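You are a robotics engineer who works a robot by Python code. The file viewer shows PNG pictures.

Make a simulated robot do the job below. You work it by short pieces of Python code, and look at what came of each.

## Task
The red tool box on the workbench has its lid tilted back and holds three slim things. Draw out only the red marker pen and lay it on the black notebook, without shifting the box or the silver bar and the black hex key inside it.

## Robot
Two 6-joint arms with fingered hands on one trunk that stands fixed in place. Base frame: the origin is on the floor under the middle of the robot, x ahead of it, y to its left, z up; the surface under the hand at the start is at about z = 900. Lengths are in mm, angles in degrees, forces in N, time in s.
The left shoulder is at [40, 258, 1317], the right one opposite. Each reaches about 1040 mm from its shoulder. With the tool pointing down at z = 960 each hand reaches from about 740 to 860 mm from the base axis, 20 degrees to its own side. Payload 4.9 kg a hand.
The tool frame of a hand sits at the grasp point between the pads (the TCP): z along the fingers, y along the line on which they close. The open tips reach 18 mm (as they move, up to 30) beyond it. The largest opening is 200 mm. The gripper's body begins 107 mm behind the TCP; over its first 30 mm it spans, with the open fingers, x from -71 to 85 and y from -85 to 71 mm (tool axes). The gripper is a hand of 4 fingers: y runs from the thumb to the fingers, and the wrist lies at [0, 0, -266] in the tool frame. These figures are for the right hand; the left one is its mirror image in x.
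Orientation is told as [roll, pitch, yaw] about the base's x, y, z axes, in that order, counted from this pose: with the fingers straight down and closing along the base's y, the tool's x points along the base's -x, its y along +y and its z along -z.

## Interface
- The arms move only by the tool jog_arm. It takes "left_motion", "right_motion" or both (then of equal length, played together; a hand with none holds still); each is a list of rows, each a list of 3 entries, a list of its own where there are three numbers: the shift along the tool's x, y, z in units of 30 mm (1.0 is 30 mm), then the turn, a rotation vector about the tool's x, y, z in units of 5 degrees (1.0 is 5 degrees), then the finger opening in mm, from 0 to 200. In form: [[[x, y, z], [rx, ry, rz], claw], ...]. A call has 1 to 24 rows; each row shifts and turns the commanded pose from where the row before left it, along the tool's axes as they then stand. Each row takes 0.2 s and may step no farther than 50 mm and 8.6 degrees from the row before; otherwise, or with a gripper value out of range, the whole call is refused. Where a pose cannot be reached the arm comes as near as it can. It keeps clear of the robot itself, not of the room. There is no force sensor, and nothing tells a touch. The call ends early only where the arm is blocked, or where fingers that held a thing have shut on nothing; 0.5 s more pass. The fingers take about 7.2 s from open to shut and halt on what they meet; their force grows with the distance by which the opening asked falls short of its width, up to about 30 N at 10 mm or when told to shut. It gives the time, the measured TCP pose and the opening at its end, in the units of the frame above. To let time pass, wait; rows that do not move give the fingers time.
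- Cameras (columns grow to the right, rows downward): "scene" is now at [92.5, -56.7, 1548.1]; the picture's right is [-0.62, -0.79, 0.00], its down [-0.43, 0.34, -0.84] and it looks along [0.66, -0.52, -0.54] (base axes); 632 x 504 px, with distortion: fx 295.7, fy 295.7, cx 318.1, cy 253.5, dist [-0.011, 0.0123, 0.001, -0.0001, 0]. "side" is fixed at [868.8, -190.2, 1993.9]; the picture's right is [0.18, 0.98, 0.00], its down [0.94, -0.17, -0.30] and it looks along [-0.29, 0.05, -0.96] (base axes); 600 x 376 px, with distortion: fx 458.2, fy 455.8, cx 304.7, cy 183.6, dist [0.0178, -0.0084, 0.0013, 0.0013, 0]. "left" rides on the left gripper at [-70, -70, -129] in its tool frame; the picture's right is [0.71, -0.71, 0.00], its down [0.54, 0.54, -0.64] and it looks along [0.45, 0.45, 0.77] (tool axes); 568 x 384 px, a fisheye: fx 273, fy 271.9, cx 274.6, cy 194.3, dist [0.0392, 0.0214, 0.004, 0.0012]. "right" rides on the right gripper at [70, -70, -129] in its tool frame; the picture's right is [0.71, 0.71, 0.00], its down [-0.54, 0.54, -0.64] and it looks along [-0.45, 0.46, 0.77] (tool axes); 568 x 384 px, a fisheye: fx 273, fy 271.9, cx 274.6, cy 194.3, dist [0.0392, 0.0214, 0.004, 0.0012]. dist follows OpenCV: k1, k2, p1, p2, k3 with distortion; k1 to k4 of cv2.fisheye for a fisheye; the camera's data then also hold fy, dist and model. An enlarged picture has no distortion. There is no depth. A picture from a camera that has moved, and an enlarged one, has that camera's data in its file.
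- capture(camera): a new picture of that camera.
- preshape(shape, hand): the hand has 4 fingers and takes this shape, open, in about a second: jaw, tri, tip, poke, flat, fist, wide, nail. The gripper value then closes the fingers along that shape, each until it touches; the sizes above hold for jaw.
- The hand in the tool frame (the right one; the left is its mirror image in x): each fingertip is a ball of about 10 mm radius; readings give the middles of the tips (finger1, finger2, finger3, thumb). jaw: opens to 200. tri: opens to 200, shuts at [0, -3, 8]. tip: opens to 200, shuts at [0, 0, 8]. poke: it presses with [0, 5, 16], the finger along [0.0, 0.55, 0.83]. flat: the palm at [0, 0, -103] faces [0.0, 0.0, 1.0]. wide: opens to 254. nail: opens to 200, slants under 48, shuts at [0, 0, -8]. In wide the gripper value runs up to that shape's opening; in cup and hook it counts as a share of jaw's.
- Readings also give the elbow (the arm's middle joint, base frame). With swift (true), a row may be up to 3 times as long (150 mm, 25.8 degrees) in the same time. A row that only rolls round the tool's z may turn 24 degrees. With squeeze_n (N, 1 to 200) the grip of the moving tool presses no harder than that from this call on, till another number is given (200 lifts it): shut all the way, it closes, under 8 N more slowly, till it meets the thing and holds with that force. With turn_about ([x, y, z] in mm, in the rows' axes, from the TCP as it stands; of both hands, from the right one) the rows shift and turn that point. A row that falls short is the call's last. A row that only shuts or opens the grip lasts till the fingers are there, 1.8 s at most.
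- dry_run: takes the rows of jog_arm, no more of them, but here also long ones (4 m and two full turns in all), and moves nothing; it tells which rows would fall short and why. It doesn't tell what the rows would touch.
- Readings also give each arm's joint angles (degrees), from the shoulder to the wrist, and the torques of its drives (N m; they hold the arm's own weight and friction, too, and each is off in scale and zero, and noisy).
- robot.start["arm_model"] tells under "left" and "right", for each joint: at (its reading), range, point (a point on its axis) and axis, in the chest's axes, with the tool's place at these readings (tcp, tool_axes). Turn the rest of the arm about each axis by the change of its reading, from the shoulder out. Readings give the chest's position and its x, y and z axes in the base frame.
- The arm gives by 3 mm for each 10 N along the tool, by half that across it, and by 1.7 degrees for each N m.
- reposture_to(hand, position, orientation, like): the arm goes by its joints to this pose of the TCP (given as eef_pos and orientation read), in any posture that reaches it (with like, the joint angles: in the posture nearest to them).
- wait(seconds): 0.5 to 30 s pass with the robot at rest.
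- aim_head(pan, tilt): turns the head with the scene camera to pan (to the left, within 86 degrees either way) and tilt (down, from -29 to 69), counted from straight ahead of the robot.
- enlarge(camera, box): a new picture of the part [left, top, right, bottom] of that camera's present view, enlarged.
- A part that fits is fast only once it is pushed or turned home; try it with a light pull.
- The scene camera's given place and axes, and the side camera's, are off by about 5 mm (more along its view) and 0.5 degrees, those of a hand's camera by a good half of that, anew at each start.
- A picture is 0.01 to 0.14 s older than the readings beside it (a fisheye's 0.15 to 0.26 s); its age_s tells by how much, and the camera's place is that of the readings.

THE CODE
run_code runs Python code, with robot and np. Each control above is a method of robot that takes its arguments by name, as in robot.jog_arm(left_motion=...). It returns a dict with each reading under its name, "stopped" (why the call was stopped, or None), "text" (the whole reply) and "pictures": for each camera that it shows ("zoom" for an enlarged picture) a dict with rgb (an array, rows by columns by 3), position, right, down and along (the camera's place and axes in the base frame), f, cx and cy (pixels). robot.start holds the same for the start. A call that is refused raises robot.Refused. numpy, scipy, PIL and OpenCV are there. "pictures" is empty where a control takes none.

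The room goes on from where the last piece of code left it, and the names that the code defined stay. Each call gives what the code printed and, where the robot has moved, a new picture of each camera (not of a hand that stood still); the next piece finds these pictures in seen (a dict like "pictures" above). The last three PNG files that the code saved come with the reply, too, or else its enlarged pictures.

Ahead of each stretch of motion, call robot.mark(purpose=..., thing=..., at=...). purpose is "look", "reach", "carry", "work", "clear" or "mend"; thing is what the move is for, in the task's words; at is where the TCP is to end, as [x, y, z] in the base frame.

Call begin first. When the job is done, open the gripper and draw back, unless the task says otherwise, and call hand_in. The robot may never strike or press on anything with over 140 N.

Request:
begin()

```text
The code runs in /workdir/runs/start0.
time_s: 0.0
left_eef_pos: [444.1, 405.9, 1117.7]
left_orientation: [0.1, 0.1, 0.0]
left_finger_gap: 199.9
left_shape: jaw
left_fingertips: [[-109.4, -0.6, 8.2], [-0.3, 110.4, 8.1], [109.9, -0.1, 8.1], [-0.9, -110.2, 8.1]]
left_joint angles: [-8.7, 130.6, 0.0, 121.4, -78.4, 73.3, -83.9]
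left_joint torques: [17.59, 11.43, -0.3, -4.9, 0.15, -0.11, 0.14]
left_elbow: [109.1, 543.9, 1549.2]
right_eef_pos: [487.1, -553.7, 1115.4]
right_orientation: [0.0, -0.2, -29.2]
right_finger_gap: 199.9
right_shape: jaw
right_fingertips: [[108.8, -1.0, 7.5], [-0.1, 109.9, 8.3], [-108.6, -0.2, 8.0], [-0.4, -110.1, 7.9]]
right_joint angles: [-9.6, 115.2, 0.0, 101.4, -93.7, 90.2, 103.1]
right_joint torques: [9.42, 17.03, -2.94, -5.55, 0.02, 0.0, 0.12]
right_elbow: [99.9, -594.9, 1466.5]
chest position: [0.3, 0.5, 1318.5]
chest axes: [[1.0, 0.0, 0.0], [0.0, 1.0, 0.0], [0.0, 0.0, 1.0]]
head pan, tilt: [-38.0, 33.0]
at 0 s; pictures: scene, right, left, side
```

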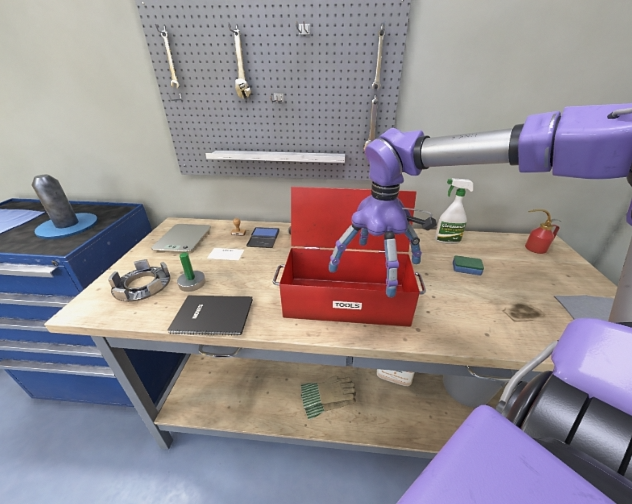

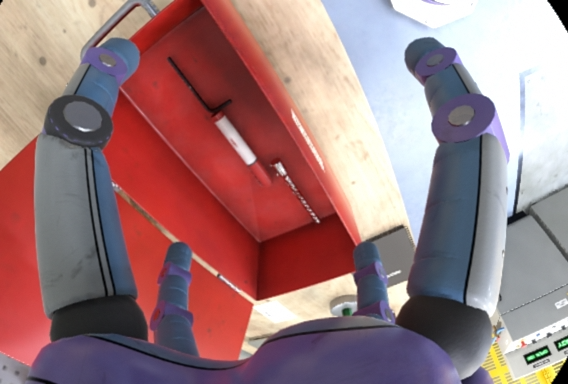

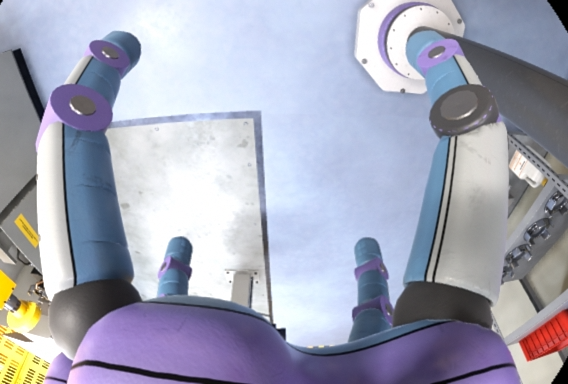

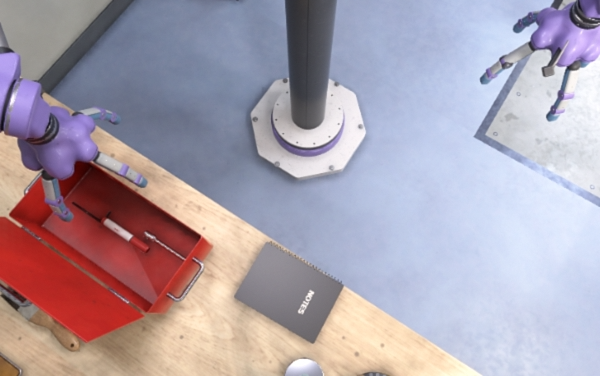

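```python
print(robot.start.keys())
print(robot.start['arm_model'])
for k,v in robot.start['pictures'].items():
    print(k,{a:b for a,b in v.items() if a!='rgb'})
z1=robot.enlarge(camera='side',box=[40,160,220,310])
z2=robot.enlarge(camera='right',box=[150,40,340,240])
z3=robot.enlarge(camera='scene',box=[150,180,440,350])
for z in (z1,z2,z3):
    p=z['pictures']['zoom'];print(p['rgb'].shape,{a:b for a,b in p.items() if a!='rgb'})
```

```text
dict_keys(['stopped', 'text', 'time_s', 'left_eef_pos', 'left_orientation', 'left_finger_gap', 'left_shape', 'left_fingertips', 'left_joint angles', 'left_joint torques', 'left_elbow', 'right_eef_pos', 'right_orientation', 'right_finger_gap', 'right_shape', 'right_fingertips', 'right_joint angles', 'right_joint torques', 'right_elbow', 'chest position', 'chest axes', 'head pan, tilt', 'pictures', 'arm_model'])
{'left': {'at': [-8.74, 130.58, 0.0, 121.42, -78.41, 73.31, -83.86], 'range': [[-66.0, 170.0], [-23.0, 147.0], [0.0, 0.0], [2.0, 144.0], [-164.0, 164.0], [-164.0, 164.0], [-172.0, 172.0]], 'point': [[40.0, 181.6, 0.0], [40.0, 258.1, 0.0], [51.1, 343.1, 72.0], [109.3, 541.5, 235.0], [229.7, 512.3, 191.2], [444.0, 405.2, 65.4], [444.0, 405.2, 10.4]], 'axis': [[0.0, -1.0, 0.0], [0.9884, 0.0, -0.1519], [0.0, 0.0, 0.0], [-0.1154, 0.6505, -0.7507], [-0.792, 0.3959, 0.4648], [0.0924, 0.861, 0.5002], [-0.0008, 0.0, 1.0]], 'slides': [False, False, False, False, False, False, False], 'tcp': [444.2, 405.2, -200.3], 'tool_axes': [[-1.0, 0.0001, -0.0008], [0.0001, 1.0, 0.0], [0.0008, 0.0, -1.0]]}, 'right': {'at': [-9.6, 115.16, 0.0, 101.4, -93.7, 90.2, 103.08], 'range': [[-66.0, 170.0], [-23.0, 147.0], [0.0, 0.0], [2.0, 144.0], [-164.0, 164.0], [-164.0, 164.0], [-172.0, 172.0]], 'point': [[40.0, -181.7, 0.0], [40.0, -258.1, 0.0], [47.9,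 -359.5, 46.9], [98.8, -595.9, 150.9], [228.7, -602.2, 132.0], [486.4, -553.8, 65.3], [486.4, -553.8, 10.3]], 'axis': [[0.0, -1.0, 0.0], [-0.986, 0.0, 0.1668], [0.0, 0.0, 0.0], [0.151, 0.4251, 0.8925], [0.9525, 0.1789, -0.2464], [0.2396, 0.8324, -0.4997], [0.0012, 0.0003, -1.0]], 'slides': [False, False, False, False, False, False, False], 'tcp': [486.7, -553.7, -200.4], 'tool_axes': [[-0.8738, 0.4863, -0.0009], [0.4863, 0.8738, 0.0008], [0.0012, 0.0003, -1.0]]}}
scene {'position': array([  92.5,  -56.7, 1548.1]), 'right': array([-0.6156, -0.7881,  0.    ]), 'down': array([-0.4291,  0.3351, -0.8388]), 'along': array([ 0.661 , -0.5163, -0.5445]), 'f': 295.7, 'cx': 318.1, 'cy': 253.5, 'fy': 295.7, 'dist': array([-0.011 ,  0.0123,  0.001 , -0.0001,  0.    ]), 'model': 'radial', 'age_s': 0.032}
right {'position': array([ 391.6, -580.7, 1246.2]), 'right': array([-0.2747,  0.9615, -0.0019]), 'down': array([0.7341, 0.211 , 0.6454]), 'along': array([ 0.6209,  0.1759, -0.7638]), 'f': 273.0, 'cx': 274.6, 'cy': 194.3, 'fy': 271.9, 'dist': array([0.0392, 0.0214, 0.004 , 0.0012]), 'model': 'fisheye', 'age_s': 0.219}
left {'position': array([ 514.6,  335.5, 1245.6]), 'right': array([-7.072e-01, -7.070e-01, -3.000e-04]), 'down': array([-0.5422,  0.542 ,  0.6421]), 'along': array([-0.4538,  0.4542, -0.7666]), 'f': 273.0, 'cx': 274.6, 'cy': 194.3, 'fy': 271.9, 'dist': array([0.0392, 0.0214, 0.004 , 0.0012]), 'model': 'fisheye', 'age_s': 0.234}
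side {'position': array([ 868.8, -190.2, 1993.9]), 'right': array([0.1811, 0.9835, 0.    ]), 'down': array([ 0.9393, -0.1729, -0.2962]), 'along': array([-0.2913,  0.0536, -0.9551]), 'f': 458.2, 'cx': 304.7, 'cy': 183.6, 'fy': 455.8, 'dist': array([ 0.0178, -0.0084,  0.0013,  0.0013,  0.    ]), 'model': 'radial', 'age_s': 0.04}
(377, 600, 3) {'position': array([ 868.8, -190.2, 1993.9]), 'right': array([0.1811, 0.9835, 0.    ]), 'down': array([ 0.9393, -0.1729, -0.2962]), 'along': array([-0.2913,  0.0536, -0.9551]), 'f': 1145.9, 'cx': 735.7, 'cy': 59.6, 'age_s': 0.04}
(568, 568, 3) {'position': array([ 391.6, -580.7, 1246.2]), 'right': array([-0.2747,  0.9615, -0.0019]), 'down': array([0.7341, 0.211 , 0.6454]), 'along': array([ 0.6209,  0.1759, -0.7638]), 'f': 668.1, 'cx': 373.8, 'cy': 447.2, 'age_s': 0.219}
(504, 632, 3) {'position': array([  92.5,  -56.7, 1548.1]), 'right': array([-0.6156, -0.7881,  0.    ]), 'down': array([-0.4291,  0.3351, -0.8388]), 'along': array([ 0.661 , -0.5163, -0.5445]), 'f': 642.8, 'cx': 366.3, 'cy': 227.3, 'age_s': 0.032}
at 0 s; pictures: 002_zoom.png, 003_zoom.png, 004_zoom.png
```

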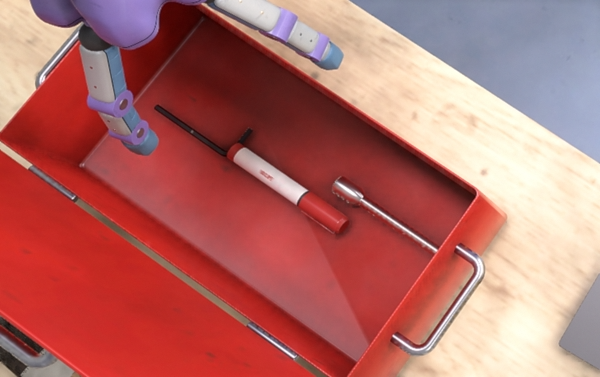

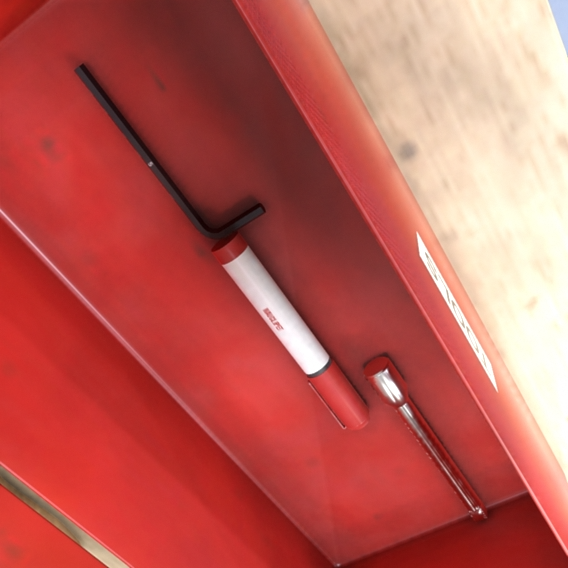

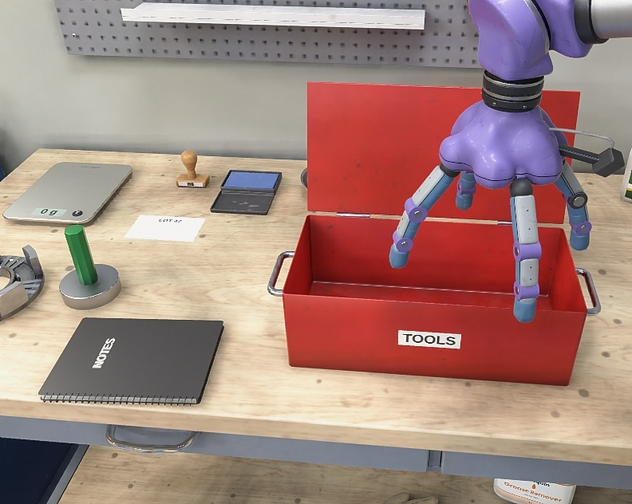

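```python
import cv2
from PIL import Image
from scipy.spatial.transform import Rotation as Rot
np.set_printoptions(precision=1,suppress=True)
Z1,Z2,Z3=[z['pictures']['zoom'] for z in (z1,z2,z3)]
S0=robot.start['pictures']
def ray(p,uv):
    u,v=uv
    K=np.array([[p['f'],0,p['cx']],[0,p.get('fy',p['f']),p['cy']],[0,0,1.]])
    pt=np.array([[[u,v]]],float)
    if p.get('model')=='fisheye':
        x,y=cv2.fisheye.undistortPoints(pt,K,np.array(p['dist'],float))[0,0]
    elif p.get('model')=='radial':
        x,y=cv2.undistortPoints(pt,K,np.array(p['dist'],float))[0,0]
    else:
        x=(u-K[0,2])/K[0,0];y=(v-K[1,2])/K[1,1]
    d=np.array(p['right'])*x+np.array(p['down'])*y+np.array(p['along'])
    return np.array(p['position'],float),d/np.linalg.norm(d)
def proj(p,P):
    P=np.atleast_2d(np.array(P,float))-p['position']
    c=np.stack([P@p['right'],P@p['down'],P@p['along']],1)
    K=np.array([[p['f'],0,p['cx']],[0,p.get('fy',p['f']),p['cy']],[0,0,1.]])
    if p.get('model')=='fisheye':
        return cv2.fisheye.projectPoints(c[None],np.zeros(3),np.zeros(3),K,np.array(p['dist'],float))[0][0]
    d=np.array(p['dist'],float) if p.get('model')=='radial' else np.zeros(5)
    return cv2.projectPoints(c,np.zeros(3),np.zeros(3),K,d)[0][:,0]
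def onz(p,uv,z):
    o,d=ray(p,uv);return o+d*(z-o[2])/d[2]
def tri(*obs):
    A=np.zeros((3,3));b=np.zeros(3);R=[]
    for p,uv in obs:
        o,d=ray(p,uv);M=np.eye(3)-np.outer(d,d);A+=M;b+=M@o;R.append((o,M))
    X=np.linalg.solve(A,b)
    return X,[round(float(np.linalg.norm(M@(X-o))),1) for o,M in R]
def zoom(cam,box): return robot.enlarge(camera=cam,box=box)['pictures']['zoom']
def save(p,name,s=2):
    im=Image.fromarray(p['rgb']);im.resize((im.width*s,im.height*s),Image.BICUBIC).save(name)
A1=zoom('side',[65,195,185,270]);A2=zoom('right',[200,95,300,195]);A3=zoom('side',[0,140,225,350])
save(A1,'a1.png');save(A2,'a2.png');save(A3,'a3.png')
print(A1['rgb'].shape,A2['rgb'].shape,A3['rgb'].shape)
```

```text
(377, 600, 3) (568, 568, 3) (377, 600, 3)
at 0 s; pictures: a1.png, a2.png, a3.png
```

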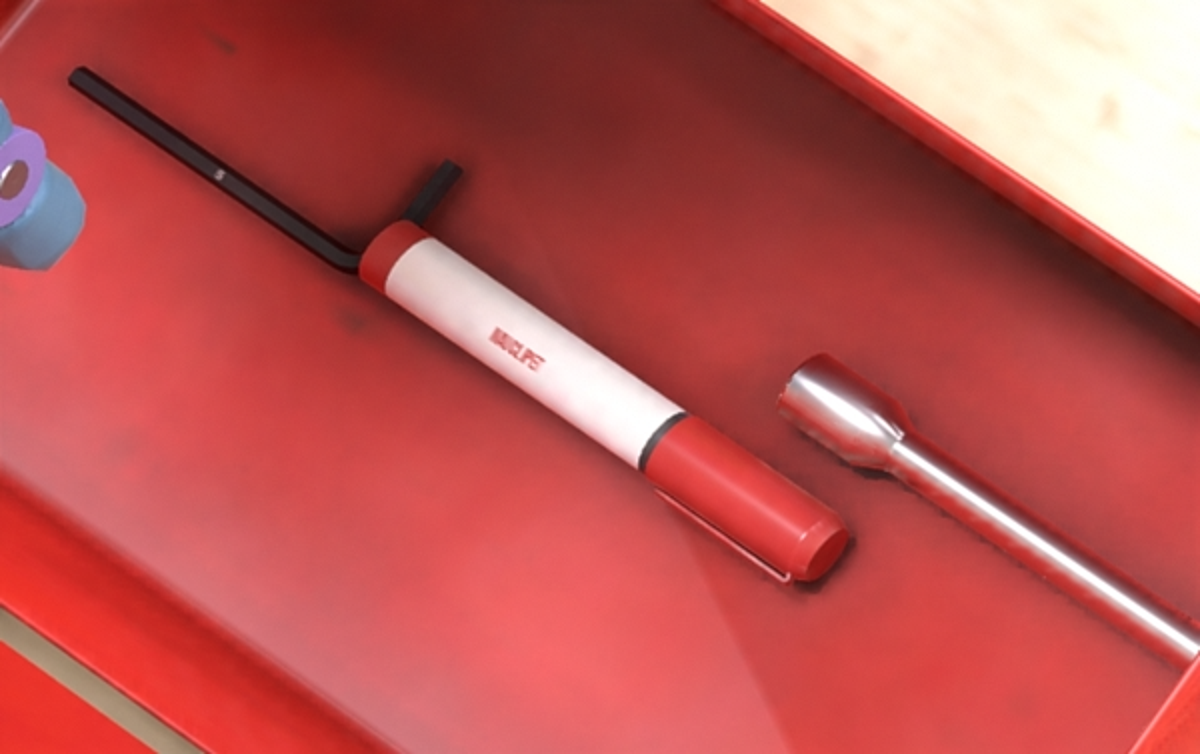

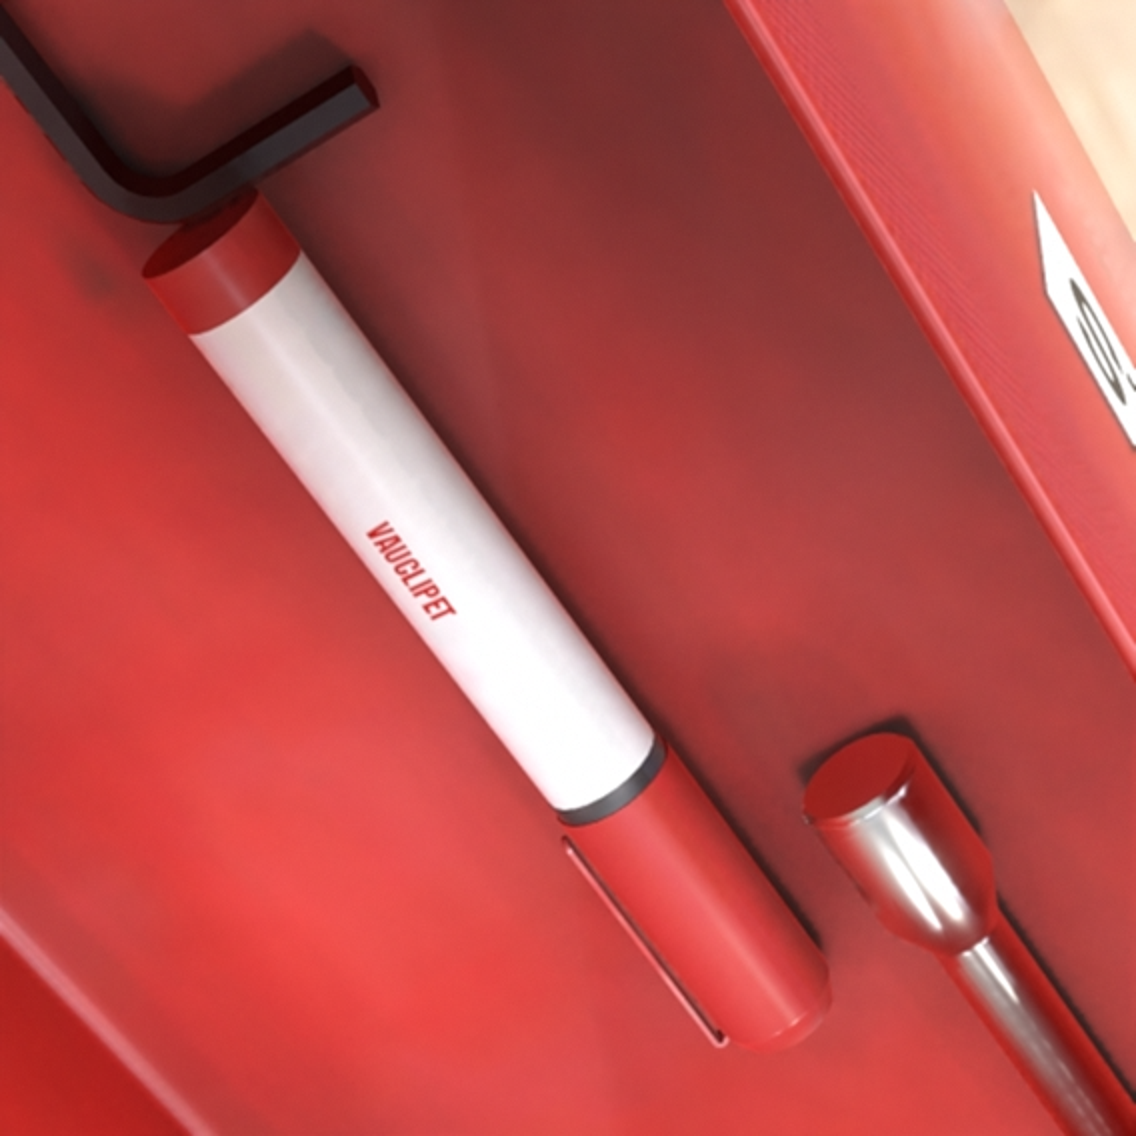

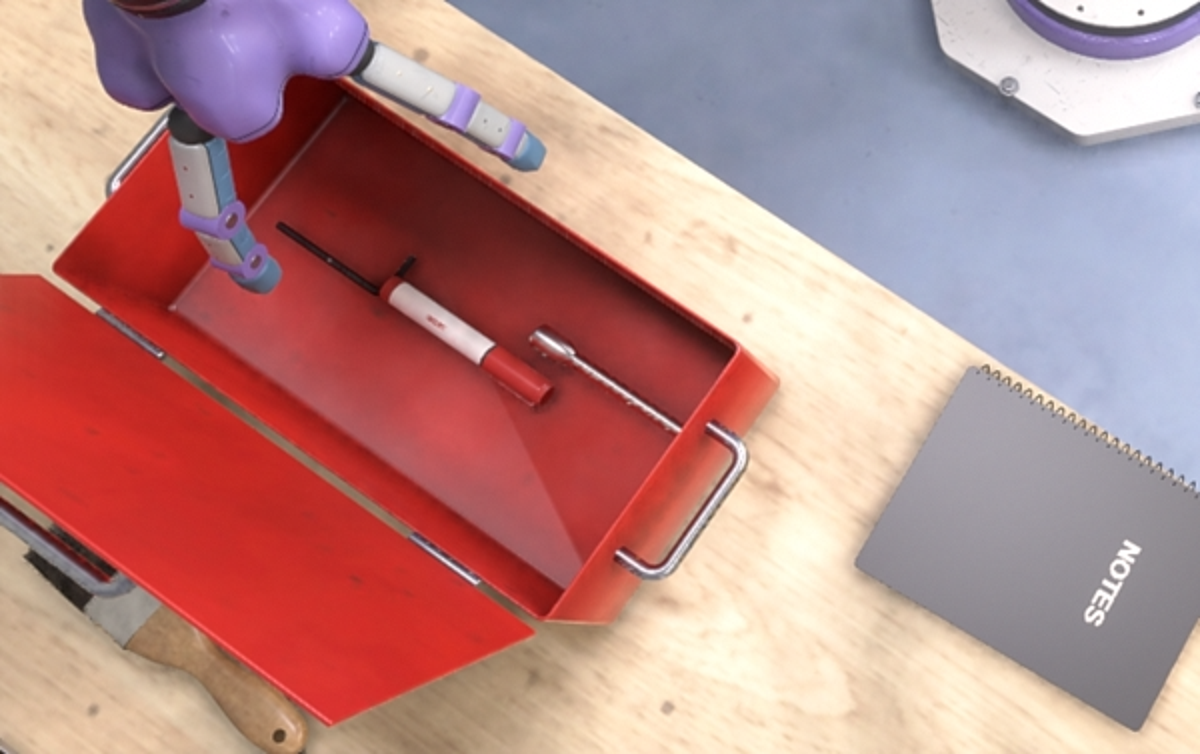

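```python
h=lambda u,v:((u+.5)/2-.5,(v+.5)/2-.5)
def T(n,*o):
    X,e=tri(*o);print(n,X,e);return X
T('hex short',(A1,h(453,166)),(A2,h(366,88)))
T('hex long',(A1,h(76,75)),(Z2,(80,68)))
T('hex mark',(A1,h(220,174)),(Z2,(151,164)))
T('text',(A1,h(517,350)),(A2,h(411,570)))
T('band',(A1,h(665,443)),(A2,h(611,778)))
T('redwhite',(A1,h(408,265)),(A2,h(246,292)))
T('clip end',(A1,h(787,581)),(A2,h(722,1046)))
T('bar end',(A1,h(800,378)),(A2,h(860,778)))
print('box')
T('rim front-left',(A3,h(738,345)),(Z3,(283.5,294)),(S0['right'],(361,257)))
T('rim front-left',(A3,h(738,345)),(Z3,(283.5,294)))
T('rim back-left',(A3,h(546,621)),(Z3,(307,214)),(S0['right'],(257,301)))
T('bottom front-left',(A3,h(779,382)),(Z3,(290,365)))
T('lid top-left',(A3,h(331,725)),(Z3,(308,83)))
T('lid bot-left',(A3,h(535,632)),(Z3,(307.5,210)))
T('floor back-right',(A3,h(172,308)),(Z3,(551,296)))
sd=S0['side'];sc=S0['scene']
print('nb')
T('nb1',(A3,h(856,564)),(Z3,(224,320.5)))
T('nb2',(A3,h(1139,731)),(Z3,(82,318)))
T('nb3',(A3,h(972,366)),(Z3,(199,400)))
T('nb4',(sd,(343,286)),(Z3,(39,395)))
T('notes',(A3,h(1113,583)),(Z3,(104,353)))
```

```text
hex short [ 525.  -601.5  919. ] [1.3, 1.3]
hex long [ 486.1 -688.8  919.9] [2.1, 2.1]
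hex mark [ 517.8 -655.4  921.6] [1.5, 1.5]
text [ 576.7 -584.9  931.7] [0.8, 0.8]
band [ 603.6 -554.2  925.5] [0.9, 0.9]
redwhite [ 549.6 -610.6  926. ] [1.4, 1.4]
clip end [ 641.8 -528.8  926.8] [0.3, 0.3]
bar end [ 594.  -522.3  925.7] [0.2, 0.2]
box
rim front-left [ 655.2 -373.4 1026.4] [6.0, 10.1, 7.8]
rim front-left [ 653.4 -367.7 1038.9] [4.3, 4.3]
rim back-left [ 790.7 -494.9 1037.7] [2.8, 4.9, 3.2]
bottom front-left [ 654.3 -368.   914.1] [3.9, 3.9]
lid top-left [ 831.9 -531.7 1224.7] [2.0, 2.0]
lid bot-left [ 794.7 -496.9 1045.5] [3.2, 3.2]
floor back-right [ 530.5 -764.8  914.2] [1.1, 1.1]
nb
nb1 [ 780.  -333.6  924.9] [2.5, 2.5]
nb2 [ 910.6 -174.   926.1] [4.4, 4.4]
nb3 [ 667.7 -240.7  920.3] [3.6, 3.6]
nb4 [800.3 -83.9 920.8] [4.6, 4.6]
notes [ 820.9 -174.2  924.5] [3.9, 3.9]
at 0 s; pictures: none, as the robot has not moved
```

```python
R0=np.diag([-1.,1,-1])
def RM(o): return Rot.from_euler('xyz',o,degrees=True).as_matrix()@R0
def OR(R): return Rot.from_matrix(R@R0.T).as_euler('xyz',degrees=True)
def rows_for(p,R,poses):
    rows=[]
    for q,Q,g in poses:
        q=np.array(q,float)
        rows.append([list(map(float,R.T@(q-p)/30)),list(map(float,Rot.from_matrix(R.T@Q).as_rotvec(degrees=True)/5)),float(g)])
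        p,R=q,Q
    return rows
cp=np.array(robot.start['arm_model']['right']['tcp'])+[0,0,1317];cp=np.array(robot.start['right_eef_pos']);cR=RM(robot.start['right_orientation'])
G=RM([0,0,46.2])
for yaw in (46.2,60,30):
    G2=RM([0,0,yaw])
    pl=[([591,-568,1075],G,40),([591,-568,1000],G,40),([591,-568,920],G,40),([591,-568,1090],G,40),([700,-390,1090],G2,40),([790,-208,1030],G2,40),([790,-208,930],G2,40)]
    print(robot.dry_run(right_motion=rows_for(cp,cR,pl))['text'])
B1=zoom('scene',[320,170,450,305]);save(B1,'b1.png')
B2=zoom('side',[470,0,600,130]);save(B2,'b2.png')
```

```text
right hand would fall short: row 5, 6, 7 (row 5: joint 2 at its end (1 is at the shoulder); short by 154.0 mm and 0.0 degrees; another posture of the arm reaches the last pose)
right fingertips at the last pose, as now bent (base frame): [[713.0, -286.0, 923.0], [710.0, -132.0, 923.0], [864.0, -128.0, 923.0], [868.0, -283.0, 923.0]]
right hand would fall short: row 5, 6, 7 (row 5: joint 2 at its end (1 is at the shoulder); short by 154.0 mm and 10.0 degrees; another posture of the arm reaches the last pose)
right fingertips at the last pose, as now bent (base frame): [[734.0, -302.0, 923.0], [694.0, -153.0, 923.0], [843.0, -113.0, 923.0], [884.0, -262.0, 923.0]]
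right hand would fall short: row 5, 6, 7 (row 5: joint 2 at its end (1 is at the shoulder); short by 154.0 mm and 12.0 degrees; another posture of the arm reaches the last pose)
right fingertips at the last pose, as now bent (base frame): [[694.0, -262.0, 923.0], [734.0, -113.0, 923.0], [883.0, -152.0, 923.0], [844.0, -302.0, 923.0]]
at 0 s; pictures: scene, side, b1.png, b2.png
```

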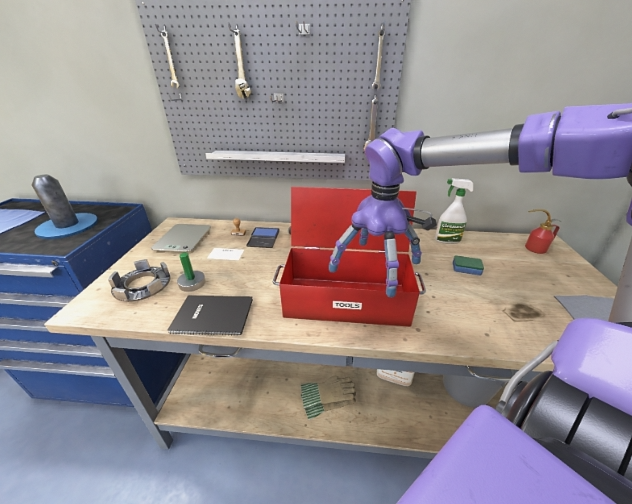

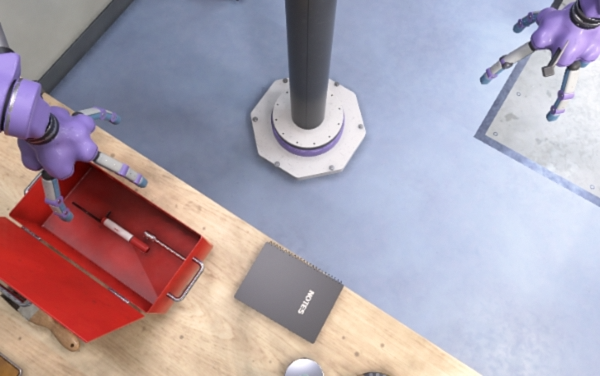

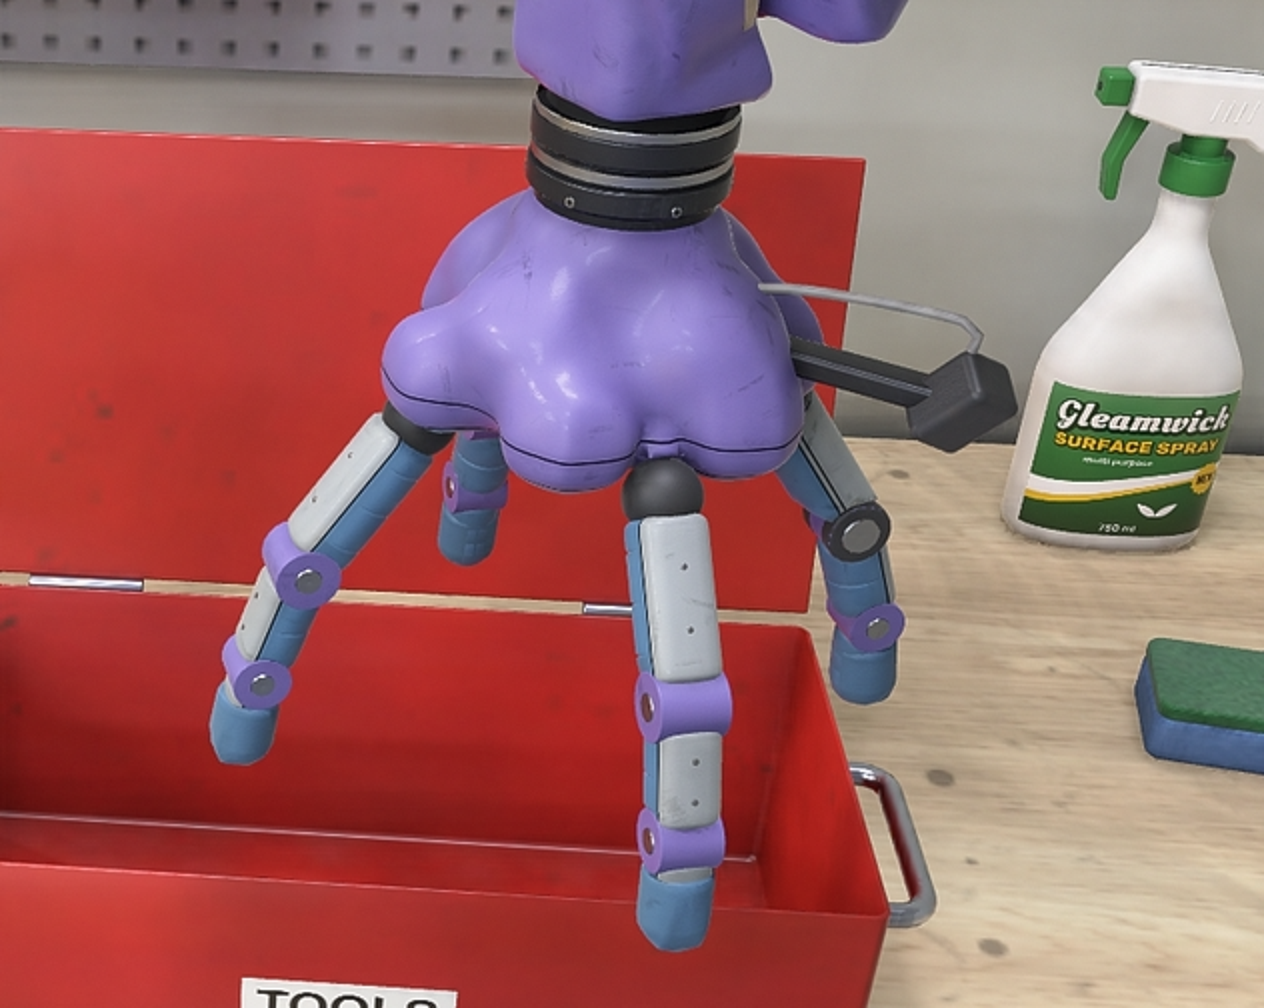

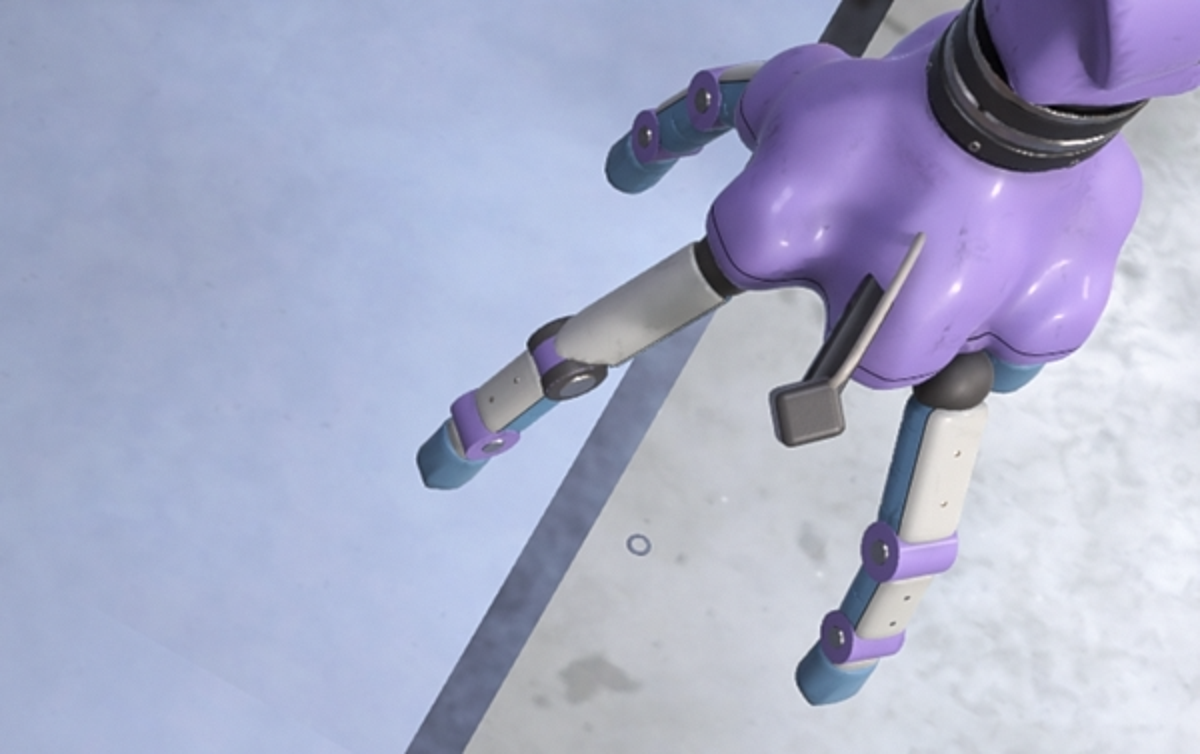

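```python
from scipy.optimize import least_squares
AM=robot.start['arm_model']['right'];CH=np.array([0,0,1317.])
at=np.array(AM['at']);PT=np.array(AM['point']);AX=np.array(AM['axis']);RG=np.array(AM['range'])
TA=np.array(AM['tool_axes']).T
idx=[0,1,3,4,5,6]
def fk(q,full=False):
    R=np.eye(3);t=np.zeros(3);pts=[]
    for i in range(7):
        pts.append(R@PT[i]+t+CH)
        if i==2: continue
        Ri=Rot.from_rotvec(AX[i]/np.linalg.norm(AX[i])*np.radians(q[i]-at[i])).as_matrix()
        t=t+R@(PT[i]-Ri@PT[i]);R=R@Ri
    p=R@np.array(AM['tcp'])+t+CH
    return (p,R@TA,np.array(pts)) if full else (p,R@TA)
def ik(p,R,q0):
    def f(x):
        q=np.zeros(7);q[idx]=x;a,B=fk(q)
        return np.r_[a-p,5*Rot.from_matrix(B@R.T).as_rotvec(degrees=True)]
    s=least_squares(f,np.clip(np.array(q0,float)[idx],RG[idx,0]+.01,RG[idx,1]-.01),bounds=(RG[idx,0],RG[idx,1]),max_nfev=80)
    q=np.zeros(7);q[idx]=s.x;return q,np.linalg.norm(s.fun)
rng=np.random.default_rng(0)
def allik(p,R,n=30):
    out=[]
    for _ in range(n):
        q,e=ik(np.array(p,float),R,rng.uniform(RG[:,0],RG[:,1]))
        if e<.5 and not any(np.abs(q-o).max()<2 for o in out): out.append(q)
    return out
for p,R in [(cp,cR),([591,-568,1075],G),([591,-568,920],G),([700,-390,1090],G),([780,-215,1000],G),([780,-215,930],G)]:
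    print(p)
    for q in allik(p,R): print('   ',q,'elbow',fk(q,True)[2][3])
```

```text
[ 487.1 -553.7 1115.4]
    [ -9.7 115.1   0.  101.5 -93.8  89.9 103.4] elbow [  99.  -596.1 1467.5]
    [ -9.6 115.    0.  101.5 139.2 -90.  -23.4] elbow [  98.8 -596.2 1467.2]
[591, -568, 1075]
    [-38.1 139.2   0.   80.1 -55.9  70.1  16.9] elbow [ 240.1 -502.1 1518.9]
    [ -38.1  139.2    0.    80.1  162.7  -70.1 -124.3] elbow [ 239.9 -502.2 1518.9]
[591, -568, 920]
    [ 29.9  38.6   0.   76.6 160.6 140.5 -19.3] elbow [ 213.9 -490.8 1080.5]
    [  29.9   38.6    0.    76.6   89.3 -140.5  -90.6] elbow [ 213.8 -490.8 1080.4]
    [-56.7 141.4   0.   76.6 -42.9  51.8  18.3] elbow [ 301.8 -490.8 1449.7]
[700, -390, 1090]
[780, -215, 1000]
    [ 64.3  -3.6   0.   42.1 127.8 135.3  -4. ] elbow [ 389.7 -234.8 1184.7]
    [  64.2   -3.6    0.    42.2   49.  -135.3  -82.8] elbow [ 389.7 -234.8 1184.6]
[780, -215, 930]
    [ 61.3  -3.5   0.   37.5 135.9 122.6   4.2] elbow [ 382.5 -235.4 1166.9]
    [  61.3   -3.5    0.    37.6   40.8 -122.6  -91. ] elbow [ 382.4 -235.4 1166.7]
at 0 s; pictures: none, as the robot has not moved
```

```python
a=np.radians(46.2);U=np.array([np.cos(a),np.sin(a),0]);W=np.array([np.sin(a),-np.cos(a),0]);Zv=np.array([0,0,1.])
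def tilt(tw,tu,base=None):
    # fingers lean toward +W by tw, toward +U by tu
    base=G if base is None else base
    return Rot.from_rotvec(np.cross(-Zv,W)*np.radians(tw)+np.cross(-Zv,U)*np.radians(tu)).as_matrix()@base
print(tilt(10,0)[:,2]*100)
qd=np.array([29.9,38.6,0,76.6,160.6,140.5,-19.3]);qd2=np.array([29.9,38.6,0,76.6,89.3,-140.5,-90.6])
for z in (920,950,980,1010,1040,1070,1100,1130):
    for tu in (-15,0,15,30):
        for tw in range(0,70,3):
            q,e=ik(np.array([591,-568,z]),tilt(tw,tu),qd2)
            if e<.5:
                print(z,'tu',tu,'tw',tw,q,fk(q,True)[2][3]);break
        else: print(z,tu,'none')
```

```text
[ 12.5 -12.  -98.5]
920 tu -15 tw 0 [  36.6   29.     0.    70.5   80.7 -159.7  -81.2] [ 261.  -439.  1074.6]
920 tu 0 tw 0 [  29.9   38.6    0.    76.6   89.3 -140.5  -90.6] [ 213.8 -490.8 1080.4]
920 tu 15 tw 0 [  21.3   48.9    0.    79.6   97.9 -117.1 -102.9] [ 159.5 -539.4 1100.4]
920 tu 30 tw 0 [  11.2   58.1    0.    79.5  109.6  -93.8 -118.4] [ 110.5 -574.8 1129.7]
950 tu -15 tw 6 [  34.    30.1    0.    79.    82.6 -162.7  -76.9] [ 247.9 -445.2 1067.8]
950 tu 0 tw 0 [  31.7   39.5    0.    78.1   95.2 -147.1  -84.9] [ 219.4 -495.4 1089.4]
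950 tu 15 tw 0 [  22.9   50.4    0.    81.2  101.6 -121.   -99.2] [ 162.7 -545.6 1110.6]
950 tu 30 tw 0 [  11.9   60.6    0.    81.3  112.4  -95.4 -115.6] [ 109.7 -583.3 1144.6]
980 tu -15 tw 12 [  32.1   31.1    0.    86.2   82.4 -164.   -74.6] [ 237.7 -450.7 1063.7]
980 tu 0 tw 0 [  33.9   40.2    0.    79.2  102.4 -155.   -77.8] [ 226.4 -498.9 1098.8]
980 tu 15 tw 0 [  24.9   51.6    0.    82.3  105.3 -125.3  -95.4] [ 167.4 -550.5 1120.6]
980 tu 30 tw 0 [  13.    63.     0.    82.8  115.1  -97.4 -112.9] [ 110.1 -590.4 1158.9]
1010 tu -15 tw 18 [  30.7   31.9    0.    92.6   80.3 -163.9  -74.1] [ 229.8 -455.3 1061.2]
1010 tu 0 tw 3 [  34.2   41.6    0.    83.2  106.3 -158.8  -72.8] [ 224.1 -505.7 1104.5]
1010 tu 15 tw 0 [  27.4   52.5    0.    83.1  109.1 -130.1  -91.3] [ 173.8 -554.  1130.2]
1010 tu 30 tw 0 [  14.6   64.9    0.    83.9  117.6  -99.8 -110.1] [ 111.6 -596.  1172. ]
1040 tu -15 tw 24 [  29.6   32.6    0.    98.2   76.3 -162.3  -75.3] [ 223.7 -459.  1059.6]
1040 tu 0 tw 6 [  34.9   42.8    0.    86.8  110.7 -163.4  -67.2] [ 223.7 -511.5 1111.1]
1040 tu 15 tw 0 [  30.3   52.9    0.    83.5  113.2 -135.5  -86.7] [ 181.8 -555.9 1139.3]
1040 tu 30 tw 0 [  16.8   66.3    0.    84.6  120.1 -102.8 -107.2] [ 114.8 -599.9 1183.1]
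1070 tu -15 tw 30 [  28.7   33.1    0.   103.2   71.  -159.7  -77.9] [ 219.1 -461.8 1058.6]
1070 tu 0 tw 12 [  33.8   44.8    0.    92.9  107.6 -160.6  -67.7] [ 214.8 -520.9 1115.2]
1070 tu 15 tw 0 [  33.6   53.     0.    83.6  117.8 -141.9  -81.4] [ 191.7 -556.2 1148.2]
1070 tu 30 tw 0 [  19.8   67.1    0.    85.   122.4 -106.7 -103.9] [ 120.  -601.9 1191.5]
1100 tu -15 tw 33 [  30.1   33.3    0.   105.5   72.6 -163.3  -75.7] [ 224.8 -463.1 1063.7]
1100 tu 0 tw 18 [  33.2   46.6    0.    98.3  104.  -157.7  -68.5] [ 207.7 -529.3 1120.4]
1100 tu 15 tw 0 [  37.4   52.7    0.    83.3  123.4 -149.6  -74.9] [ 203.5 -554.8 1157.1]
1100 tu 30 tw 0 [  23.5   67.2    0.    85.   124.5 -111.5 -100.1] [ 127.8 -602.  1197.2]
1130 tu -15 tw 39 [  29.7   33.5    0.   109.5   64.9 -158.5  -80.9] [ 222.7 -464.1 1063. ]
1130 tu 0 tw 21 [  35.    47.1    0.   100.5  107.2 -162.4  -64.1] [ 212.8 -531.4 1127.8]
1130 tu 15 tw 0 [  41.5   51.9    0.    82.6  131.4 -160.   -65.7] [ 217.1 -551.9 1166.5]
1130 tu 30 tw 0 [  27.9   66.5    0.    84.7  126.7 -117.4  -95.7] [ 138.7 -600.2 1200.6]
at 0 s; pictures: none, as the robot has not moved
```

```python
PC=np.array([591,-568,0.])
def uw(P): P=np.array(P)-PC;return np.stack([P@U,P@W,P[...,2]],-1)
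print('spray',uw(onz(sc,(450,239),908)),'bench back',uw(onz(sc,(200,218),908)),uw(onz(sc,(500,232),908)),'front',uw(onz(sc,(300,347),908)))
for n,P in dict(fl=[653.4,-367.7,1039],bl=[790.7,-494.9,1038],lid=[832,-532,1225],br=[530.5,-764.8,914]).items(): print(n,uw(P))
print('rim br',uw(onz(A3,h(53,268),1038)),'rim fr',uw(onz(B1,h(888,915),1038)),'rim br',uw(onz(B1,h(808,628),1038)))
def handpts():
    P=[]
    for s in (1,-1):
        for t in np.linspace(0,1,4):
            P+= [[0,s*(65+55*t),-103+121*t],[s*(65+55*t),0,-103+121*t],[s*(65+91*t),0,-103+80*t]]
    P+=[[85,-85,-129],[0,0,18]]
    return np.array(P)
HP=handpts()
def clearance(p,R,HP=HP):
    X=uw(p+HP@R.T)
    lo=np.array([-215,-98,880]);hi=np.array([225,98,1042])
    d1=np.linalg.norm(np.maximum(0,np.maximum(lo-X,X-hi)),axis=1)
    a0=np.array([95,1042.]);a1=np.array([150,1228.]);v=a1-a0
    t=np.clip((X[:,1:]-a0)@v/(v@v),0,1)
    d2=np.hypot(np.linalg.norm(X[:,1:]-a0-t[:,None]*v,axis=1),np.maximum(0,np.abs(X[:,0])-195))
    d3=330-X[:,1]
    return min(d1.min(),d2.min(),d3.min())
def segdev(P,a,b):
    v=b-a;t=np.clip((P-a)@v/(v@v),0,1);return np.linalg.norm(P-a-t[:,None]*v,axis=1).max()
def evalpath(qa,qb,n=13):
    F=[fk(qa+(qb-qa)*t) for t in np.linspace(0,1,n)]
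    P=np.array([f[0] for f in F])
    L=np.linalg.norm(np.diff(P,axis=0),axis=1).sum()
    A=sum(np.degrees(Rot.from_matrix(F[i][1].T@F[i+1][1]).magnitude()) for i in range(n-1))
    return dict(L=L,A=A,dev=segdev(P,P[0],P[-1]),sink=min(P[0,2],P[-1,2])-P[:,2].min(),cl=[clearance(*f) for f in F],P=P,F=F)
Gf=RM([0,0,46.2-180])
from scipy.optimize import minimize
import time
res={}
for name,Gx,q7 in (('back',G,-85),('front',Gf,95)):
    qh,e=ik(np.array([585,-562,1085.]),tilt(5,15,Gx),[33,53,0,83,117,-140,q7]);print(name,qh,e)
    def cost(x):
        q=np.zeros(7);q[idx]=x
        a=evalpath(at,q,9);b=evalpath(q,qh,6)
        return a['L']+b['L']+2*(a['A']+b['A'])+10*max(0,a['dev']-140)+10*max(0,a['sink']-10)+20*max(0,55-min(a['cl'][1:]))+20*max(0,70-a['cl'][-1])
    t0=time.time()
    s=minimize(cost,[10,75,110,100,-40,q7],method='SLSQP',bounds=[(-60,100),(30,76),(40,135),(-150,150),(-140,-30),(-160,160)],options=dict(maxiter=40,eps=.05))
    q=np.zeros(7);q[idx]=s.x;res[name]=q
    a=evalpath(at,q);b=evalpath(q,qh)
    print(time.time()-t0,q,s.fun,[(k,round(a[k]),round(b[k])) for k in ('L','A','dev','sink')])
    for f,c in list(zip(a['F'],a['cl']))[::2]+list(zip(b['F'],b['cl']))[::3]: print('  ',f[0],f[1][:,2]*100,round(c))
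```

```text
spray [-430.3  439.5  908. ] bench back [730.6 526.4 908. ] [-671.5  527.4  908. ] front [ 125.5 -194.4  908. ]
fl [ 187.8  -93.6 1039. ]
bl [ 191.    93.5 1038. ]
lid [ 192.8  149.  1225. ]
br [-183.9   92.5  914. ]
rim br [-186.8   96.3 1038. ] rim fr [-181.3  -92.2 1038. ] rim br [-182.    94.6 1038. ]
back [  29.3   57.6    0.    90.8  114.7 -133.5  -83.2] 4.45489837119529e-12
1.0269346237182617 [ 28.8  76.    0.  109.4  91.1 -70.4 -85. ] 1543.6713441424295 [('L', 740, 286), ('A', 200, 51), ('dev', 141, 20), ('sink', 0, 0)]
   [ 486.7 -553.7 1116.6] [   0.1    0.  -100. ] 56
   [ 580.  -436.6 1184.1] [ 40.3  46.  -79.1] 75
   [ 655.2 -394.9 1325.9] [ 72.6  61.9 -29.9] 123
   [ 695.  -447.8 1447.7] [90.7 40.5 11.7] 173
   [ 709.2 -530.9 1474.9] [98.3  6.3 17.2] 122
   [ 706.8 -555.5 1416.9] [ 99.2  -7.2 -10.2] 89
   [ 674.7 -491.7 1343.4] [ 88.9  11.2 -44.4] 115
   [ 674.7 -491.7 1343.4] [ 88.9  11.2 -44.4] 115
   [ 663.7 -521.2 1270.2] [ 76.9   9.1 -63.3] 77
   [ 642.1 -540.4 1201.2] [ 60.9   9.7 -78.7] 12
   [ 614.3 -552.9 1139.3] [ 42.7  11.4 -89.7] 1
   [ 585. -562. 1085.] [ 24.1  12.7 -96.2] 0
front [  29.3   57.6    0.    90.9  114.7 -133.5   96.9] 4.413017188188932e-12
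1.0809831619262695 [ 36.   76.    0.  104.5  91.2 -77.4  79. ] 1596.9591162335437 [('L', 793, 324), ('A', 190, 52), ('dev', 140, 21), ('sink', 0, 0)]
   [ 486.7 -553.7 1116.6] [   0.1    0.  -100. ] 56
   [ 590.3 -445.1 1199. ] [ 44.5  44.8 -77.6] 72
   [ 666.8 -417.5 1359.4] [ 77.9  57.6 -24.8] 159
   [ 696.7 -488.5 1494.1] [93.  31.6 18.7] 181
   [ 699.5 -586.3 1524.3] [97.2 -6.  22.8] 145
   [ 694.3 -616.7 1465.4] [ 97.8 -19.8  -7.2] 152
   [ 668.4 -552.5 1394.1] [ 90.4   0.6 -42.7] 102
   [ 668.4 -552.5 1394.1] [ 90.4   0.6 -42.7] 102
   [ 661.  -563.3 1306.1] [ 77.9   2.4 -62.6] 69
   [ 642.1 -566.3 1224. ] [ 61.7   5.9 -78.5] 28
   [ 615.4 -564.9 1150.2] [ 43.1   9.7 -89.7] 6
   [ 585. -562. 1085.] [ 24.1  12.7 -96.2] 0
at 0 s; pictures: none, as the robot has not moved
```

```python
def Q(x):
    q=np.zeros(7);q[idx]=x;return q
res2={}
for name,Gx,q7 in (('back',G,-85),('front',Gf,95)):
    qh,e=ik(np.array([580,-557,1090.]),tilt(5,15,Gx),[33,53,0,83,117,-140,q7])
    def cost(x):
        qa,qb=Q(x[:6]),Q(x[6:])
        o=evalpath(at,qa,4);a=evalpath(qa,qb,8);b=evalpath(qb,qh,5)
        return o['L']+a['L']+b['L']+2*(o['A']+a['A']+b['A'])+10*max(0,a['dev']-130)+10*max(0,a['sink']-10)+20*max(0,50-min(a['cl']))
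    best=None
    for x0 in ([-10,110,110,-80,40,90, 15,75,115,40,-30,q7+60],[-10,120,120,-60,30,90, 10,70,125,60,-50,q7+30]):
        s=minimize(cost,x0,method='SLSQP',bounds=[(-60,100),(104,145),(40,135),(-150,150),(25,120),(-160,160),(-60,100),(30,76),(40,135),(-150,150),(-140,-28),(-160,160)],options=dict(maxiter=80,eps=.05))
        if best is None or s.fun<best.fun: best=s
    s=best;qa,qb=Q(s.x[:6]),Q(s.x[6:]);res2[name]=(qa,qb,qh)
    o=evalpath(at,qa);a=evalpath(qa,qb);b=evalpath(qb,qh)
    print(name,qa,qb,s.fun,[(k,round(o[k]),round(a[k]),round(b[k])) for k in ('L','A','dev','sink')])
    for e_,st in ((o,6),(a,2),(b,3)):
        for f,c in list(zip(e_['F'],e_['cl']))[::st]: print('  ',f[0],f[1][:,2]*100,f[1][:,1]*100,round(c))
        print()
```

```text
back [-13.5 120.8   0.  111.5 -59.3  29.6  90.3] [  4.4  71.1   0.  125.8  45.  -47.8 -57.8] 1171.7359487895246 [('L', 221, 264, 264), ('A', 52, 89, 73), ('dev', 17, 69, 51), ('sink', 4, 0, 0)]
   [ 486.7 -553.7 1116.6] [   0.1    0.  -100. ] [48.6 87.4  0.1] 56
   [ 565.  -472.3 1117.7] [ 31.1  16.4 -93.6] [14.3 96.6 21.6] 33
   [ 629.5 -393.7 1150.8] [ 58.4  32.3 -74.5] [-13.5  94.3  30.3] 59

   [ 629.5 -393.7 1150.8] [ 58.4  32.3 -74.5] [-13.5  94.3  30.3] 59
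   [ 652.8 -356.8 1200.3] [ 72.6  47.  -50.2] [-37.2  88.2  28.9] 73
   [ 672.6 -353.2 1251.5] [ 84.6  46.8 -25.6] [-44.1  88.3  15.9] 75
   [ 685.2 -373.3 1284. ] [93.  35.7 -8.8] [-35.7  93.4   1.1] 89
   [ 689.7 -398.2 1286.9] [97.7 21.  -4.4] [-21.4  96.9 -12.2] 91
   [ 685.9 -407.6 1262. ] [ 98.7  10.8 -11.8] [-13.6  95.6 -26.2] 73
   [ 672.5 -387.9 1222.3] [ 95.9  10.6 -26.3] [-21.   88.8 -40.9] 50

   [ 672.5 -387.9 1222.3] [ 95.9  10.6 -26.3] [-21.   88.8 -40.9] 50
   [ 675.7 -478.8 1171.5] [ 85.2  -6.7 -51.9] [-17.3  90.  -40.1] 24
   [ 649.9 -529.6 1125.8] [ 65.7  -8.8 -74.9] [-27.6  89.6 -34.7] 3
   [ 613.1 -549.7 1098. ] [ 43.7   0.1 -90. ] [-47.6  84.9 -23. ] 0
   [ 580. -557. 1090.] [ 24.1  12.7 -96.2] [-71.1  69.8  -8.6] 0

front [-14.  118.8   0.  104.3 -53.2  31.5  95.5] [ -3.1  73.3   0.  126.8  23.7 -50.2 109.6] 1126.5845207390696 [('L', 214, 183, 263), ('A', 48, 108, 82), ('dev', 21, 61, 67), ('sink', 2, 0, 6)]
   [ 486.7 -553.7 1116.6] [   0.1    0.  -100. ] [48.6 87.4  0.1] 56
   [ 573.9 -488.9 1123.8] [ 32.2  19.4 -92.7] [26.  92.3 28.3] 31
   [ 656.5 -444.7 1167.4] [ 62.9  31.  -71.3] [ 8.3 88.6 45.7] 58

   [ 656.5 -444.7 1167.4] [ 62.9  31.  -71.3] [ 8.3 88.6 45.7] 58
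   [ 675.4 -410.5 1194.4] [ 76.1  41.3 -50. ] [ 7.9 70.6 70.4] 59
   [ 688.9 -399.3 1224.7] [ 86.8  40.5 -28.9] [ 7.4 46.9 88. ] 72
   [ 695.3 -406.3 1245.1] [ 94.2  30.8 -13.3] [ 7.2 20.3 97.7] 76
   [ 693.8 -421.3 1247.2] [98.4 16.5 -6.6] [ 7.8 -6.6 99.5] 66
   [ 684.5 -432.1 1229.3] [99.5  2.8 -9.6] [ 10.  -31.3  94.4] 71
   [ 667.6 -428.5 1196.6] [ 97.7  -6.1 -20.2] [ 14.2 -52.1  84.2] 50

   [ 667.6 -428.5 1196.6] [ 97.7  -6.1 -20.2] [ 14.2 -52.1  84.2] 50
   [ 667.5 -533.7 1154. ] [ 84.2 -28.2 -45.9] [ 18.3 -65.2  73.6] 15
   [ 639.8 -579.6 1109. ] [ 62.9 -28.  -72.5] [ 30.5 -76.9  56.1] 0
   [ 606.2 -578.  1085.1] [ 41.5 -10.6 -90.4] [ 49.1 -81.   32. ] 0
   [ 580. -557. 1090.] [ 24.1  12.7 -96.2] [ 71.1 -69.8   8.6] 0
at 0 s; pictures: none, as the robot has not moved
```

```python
F1=zoom('left',[80,20,160,100]);F2=zoom('left',[395,18,475,98]);F3=zoom('left',[335,228,405,298]);F4=zoom('left',[145,228,215,298])
Image.fromarray(np.vstack([np.hstack([F1['rgb'],F2['rgb']]),np.hstack([F4['rgb'],F3['rgb']])])).save('f.png')
F5=zoom('side',[110,160,160,200]);F6=zoom('scene',[318,243,352,277])
Image.fromarray(np.hstack([cv2.resize(F5['rgb'],(int(F5['rgb'].shape[1]*500/F5['rgb'].shape[0]),500)),cv2.resize(F6['rgb'],(int(F6['rgb'].shape[1]*500/F6['rgb'].shape[0]),500))])).save('f2.png')
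```

```text
at 0 s; pictures: f.png, f2.png
```

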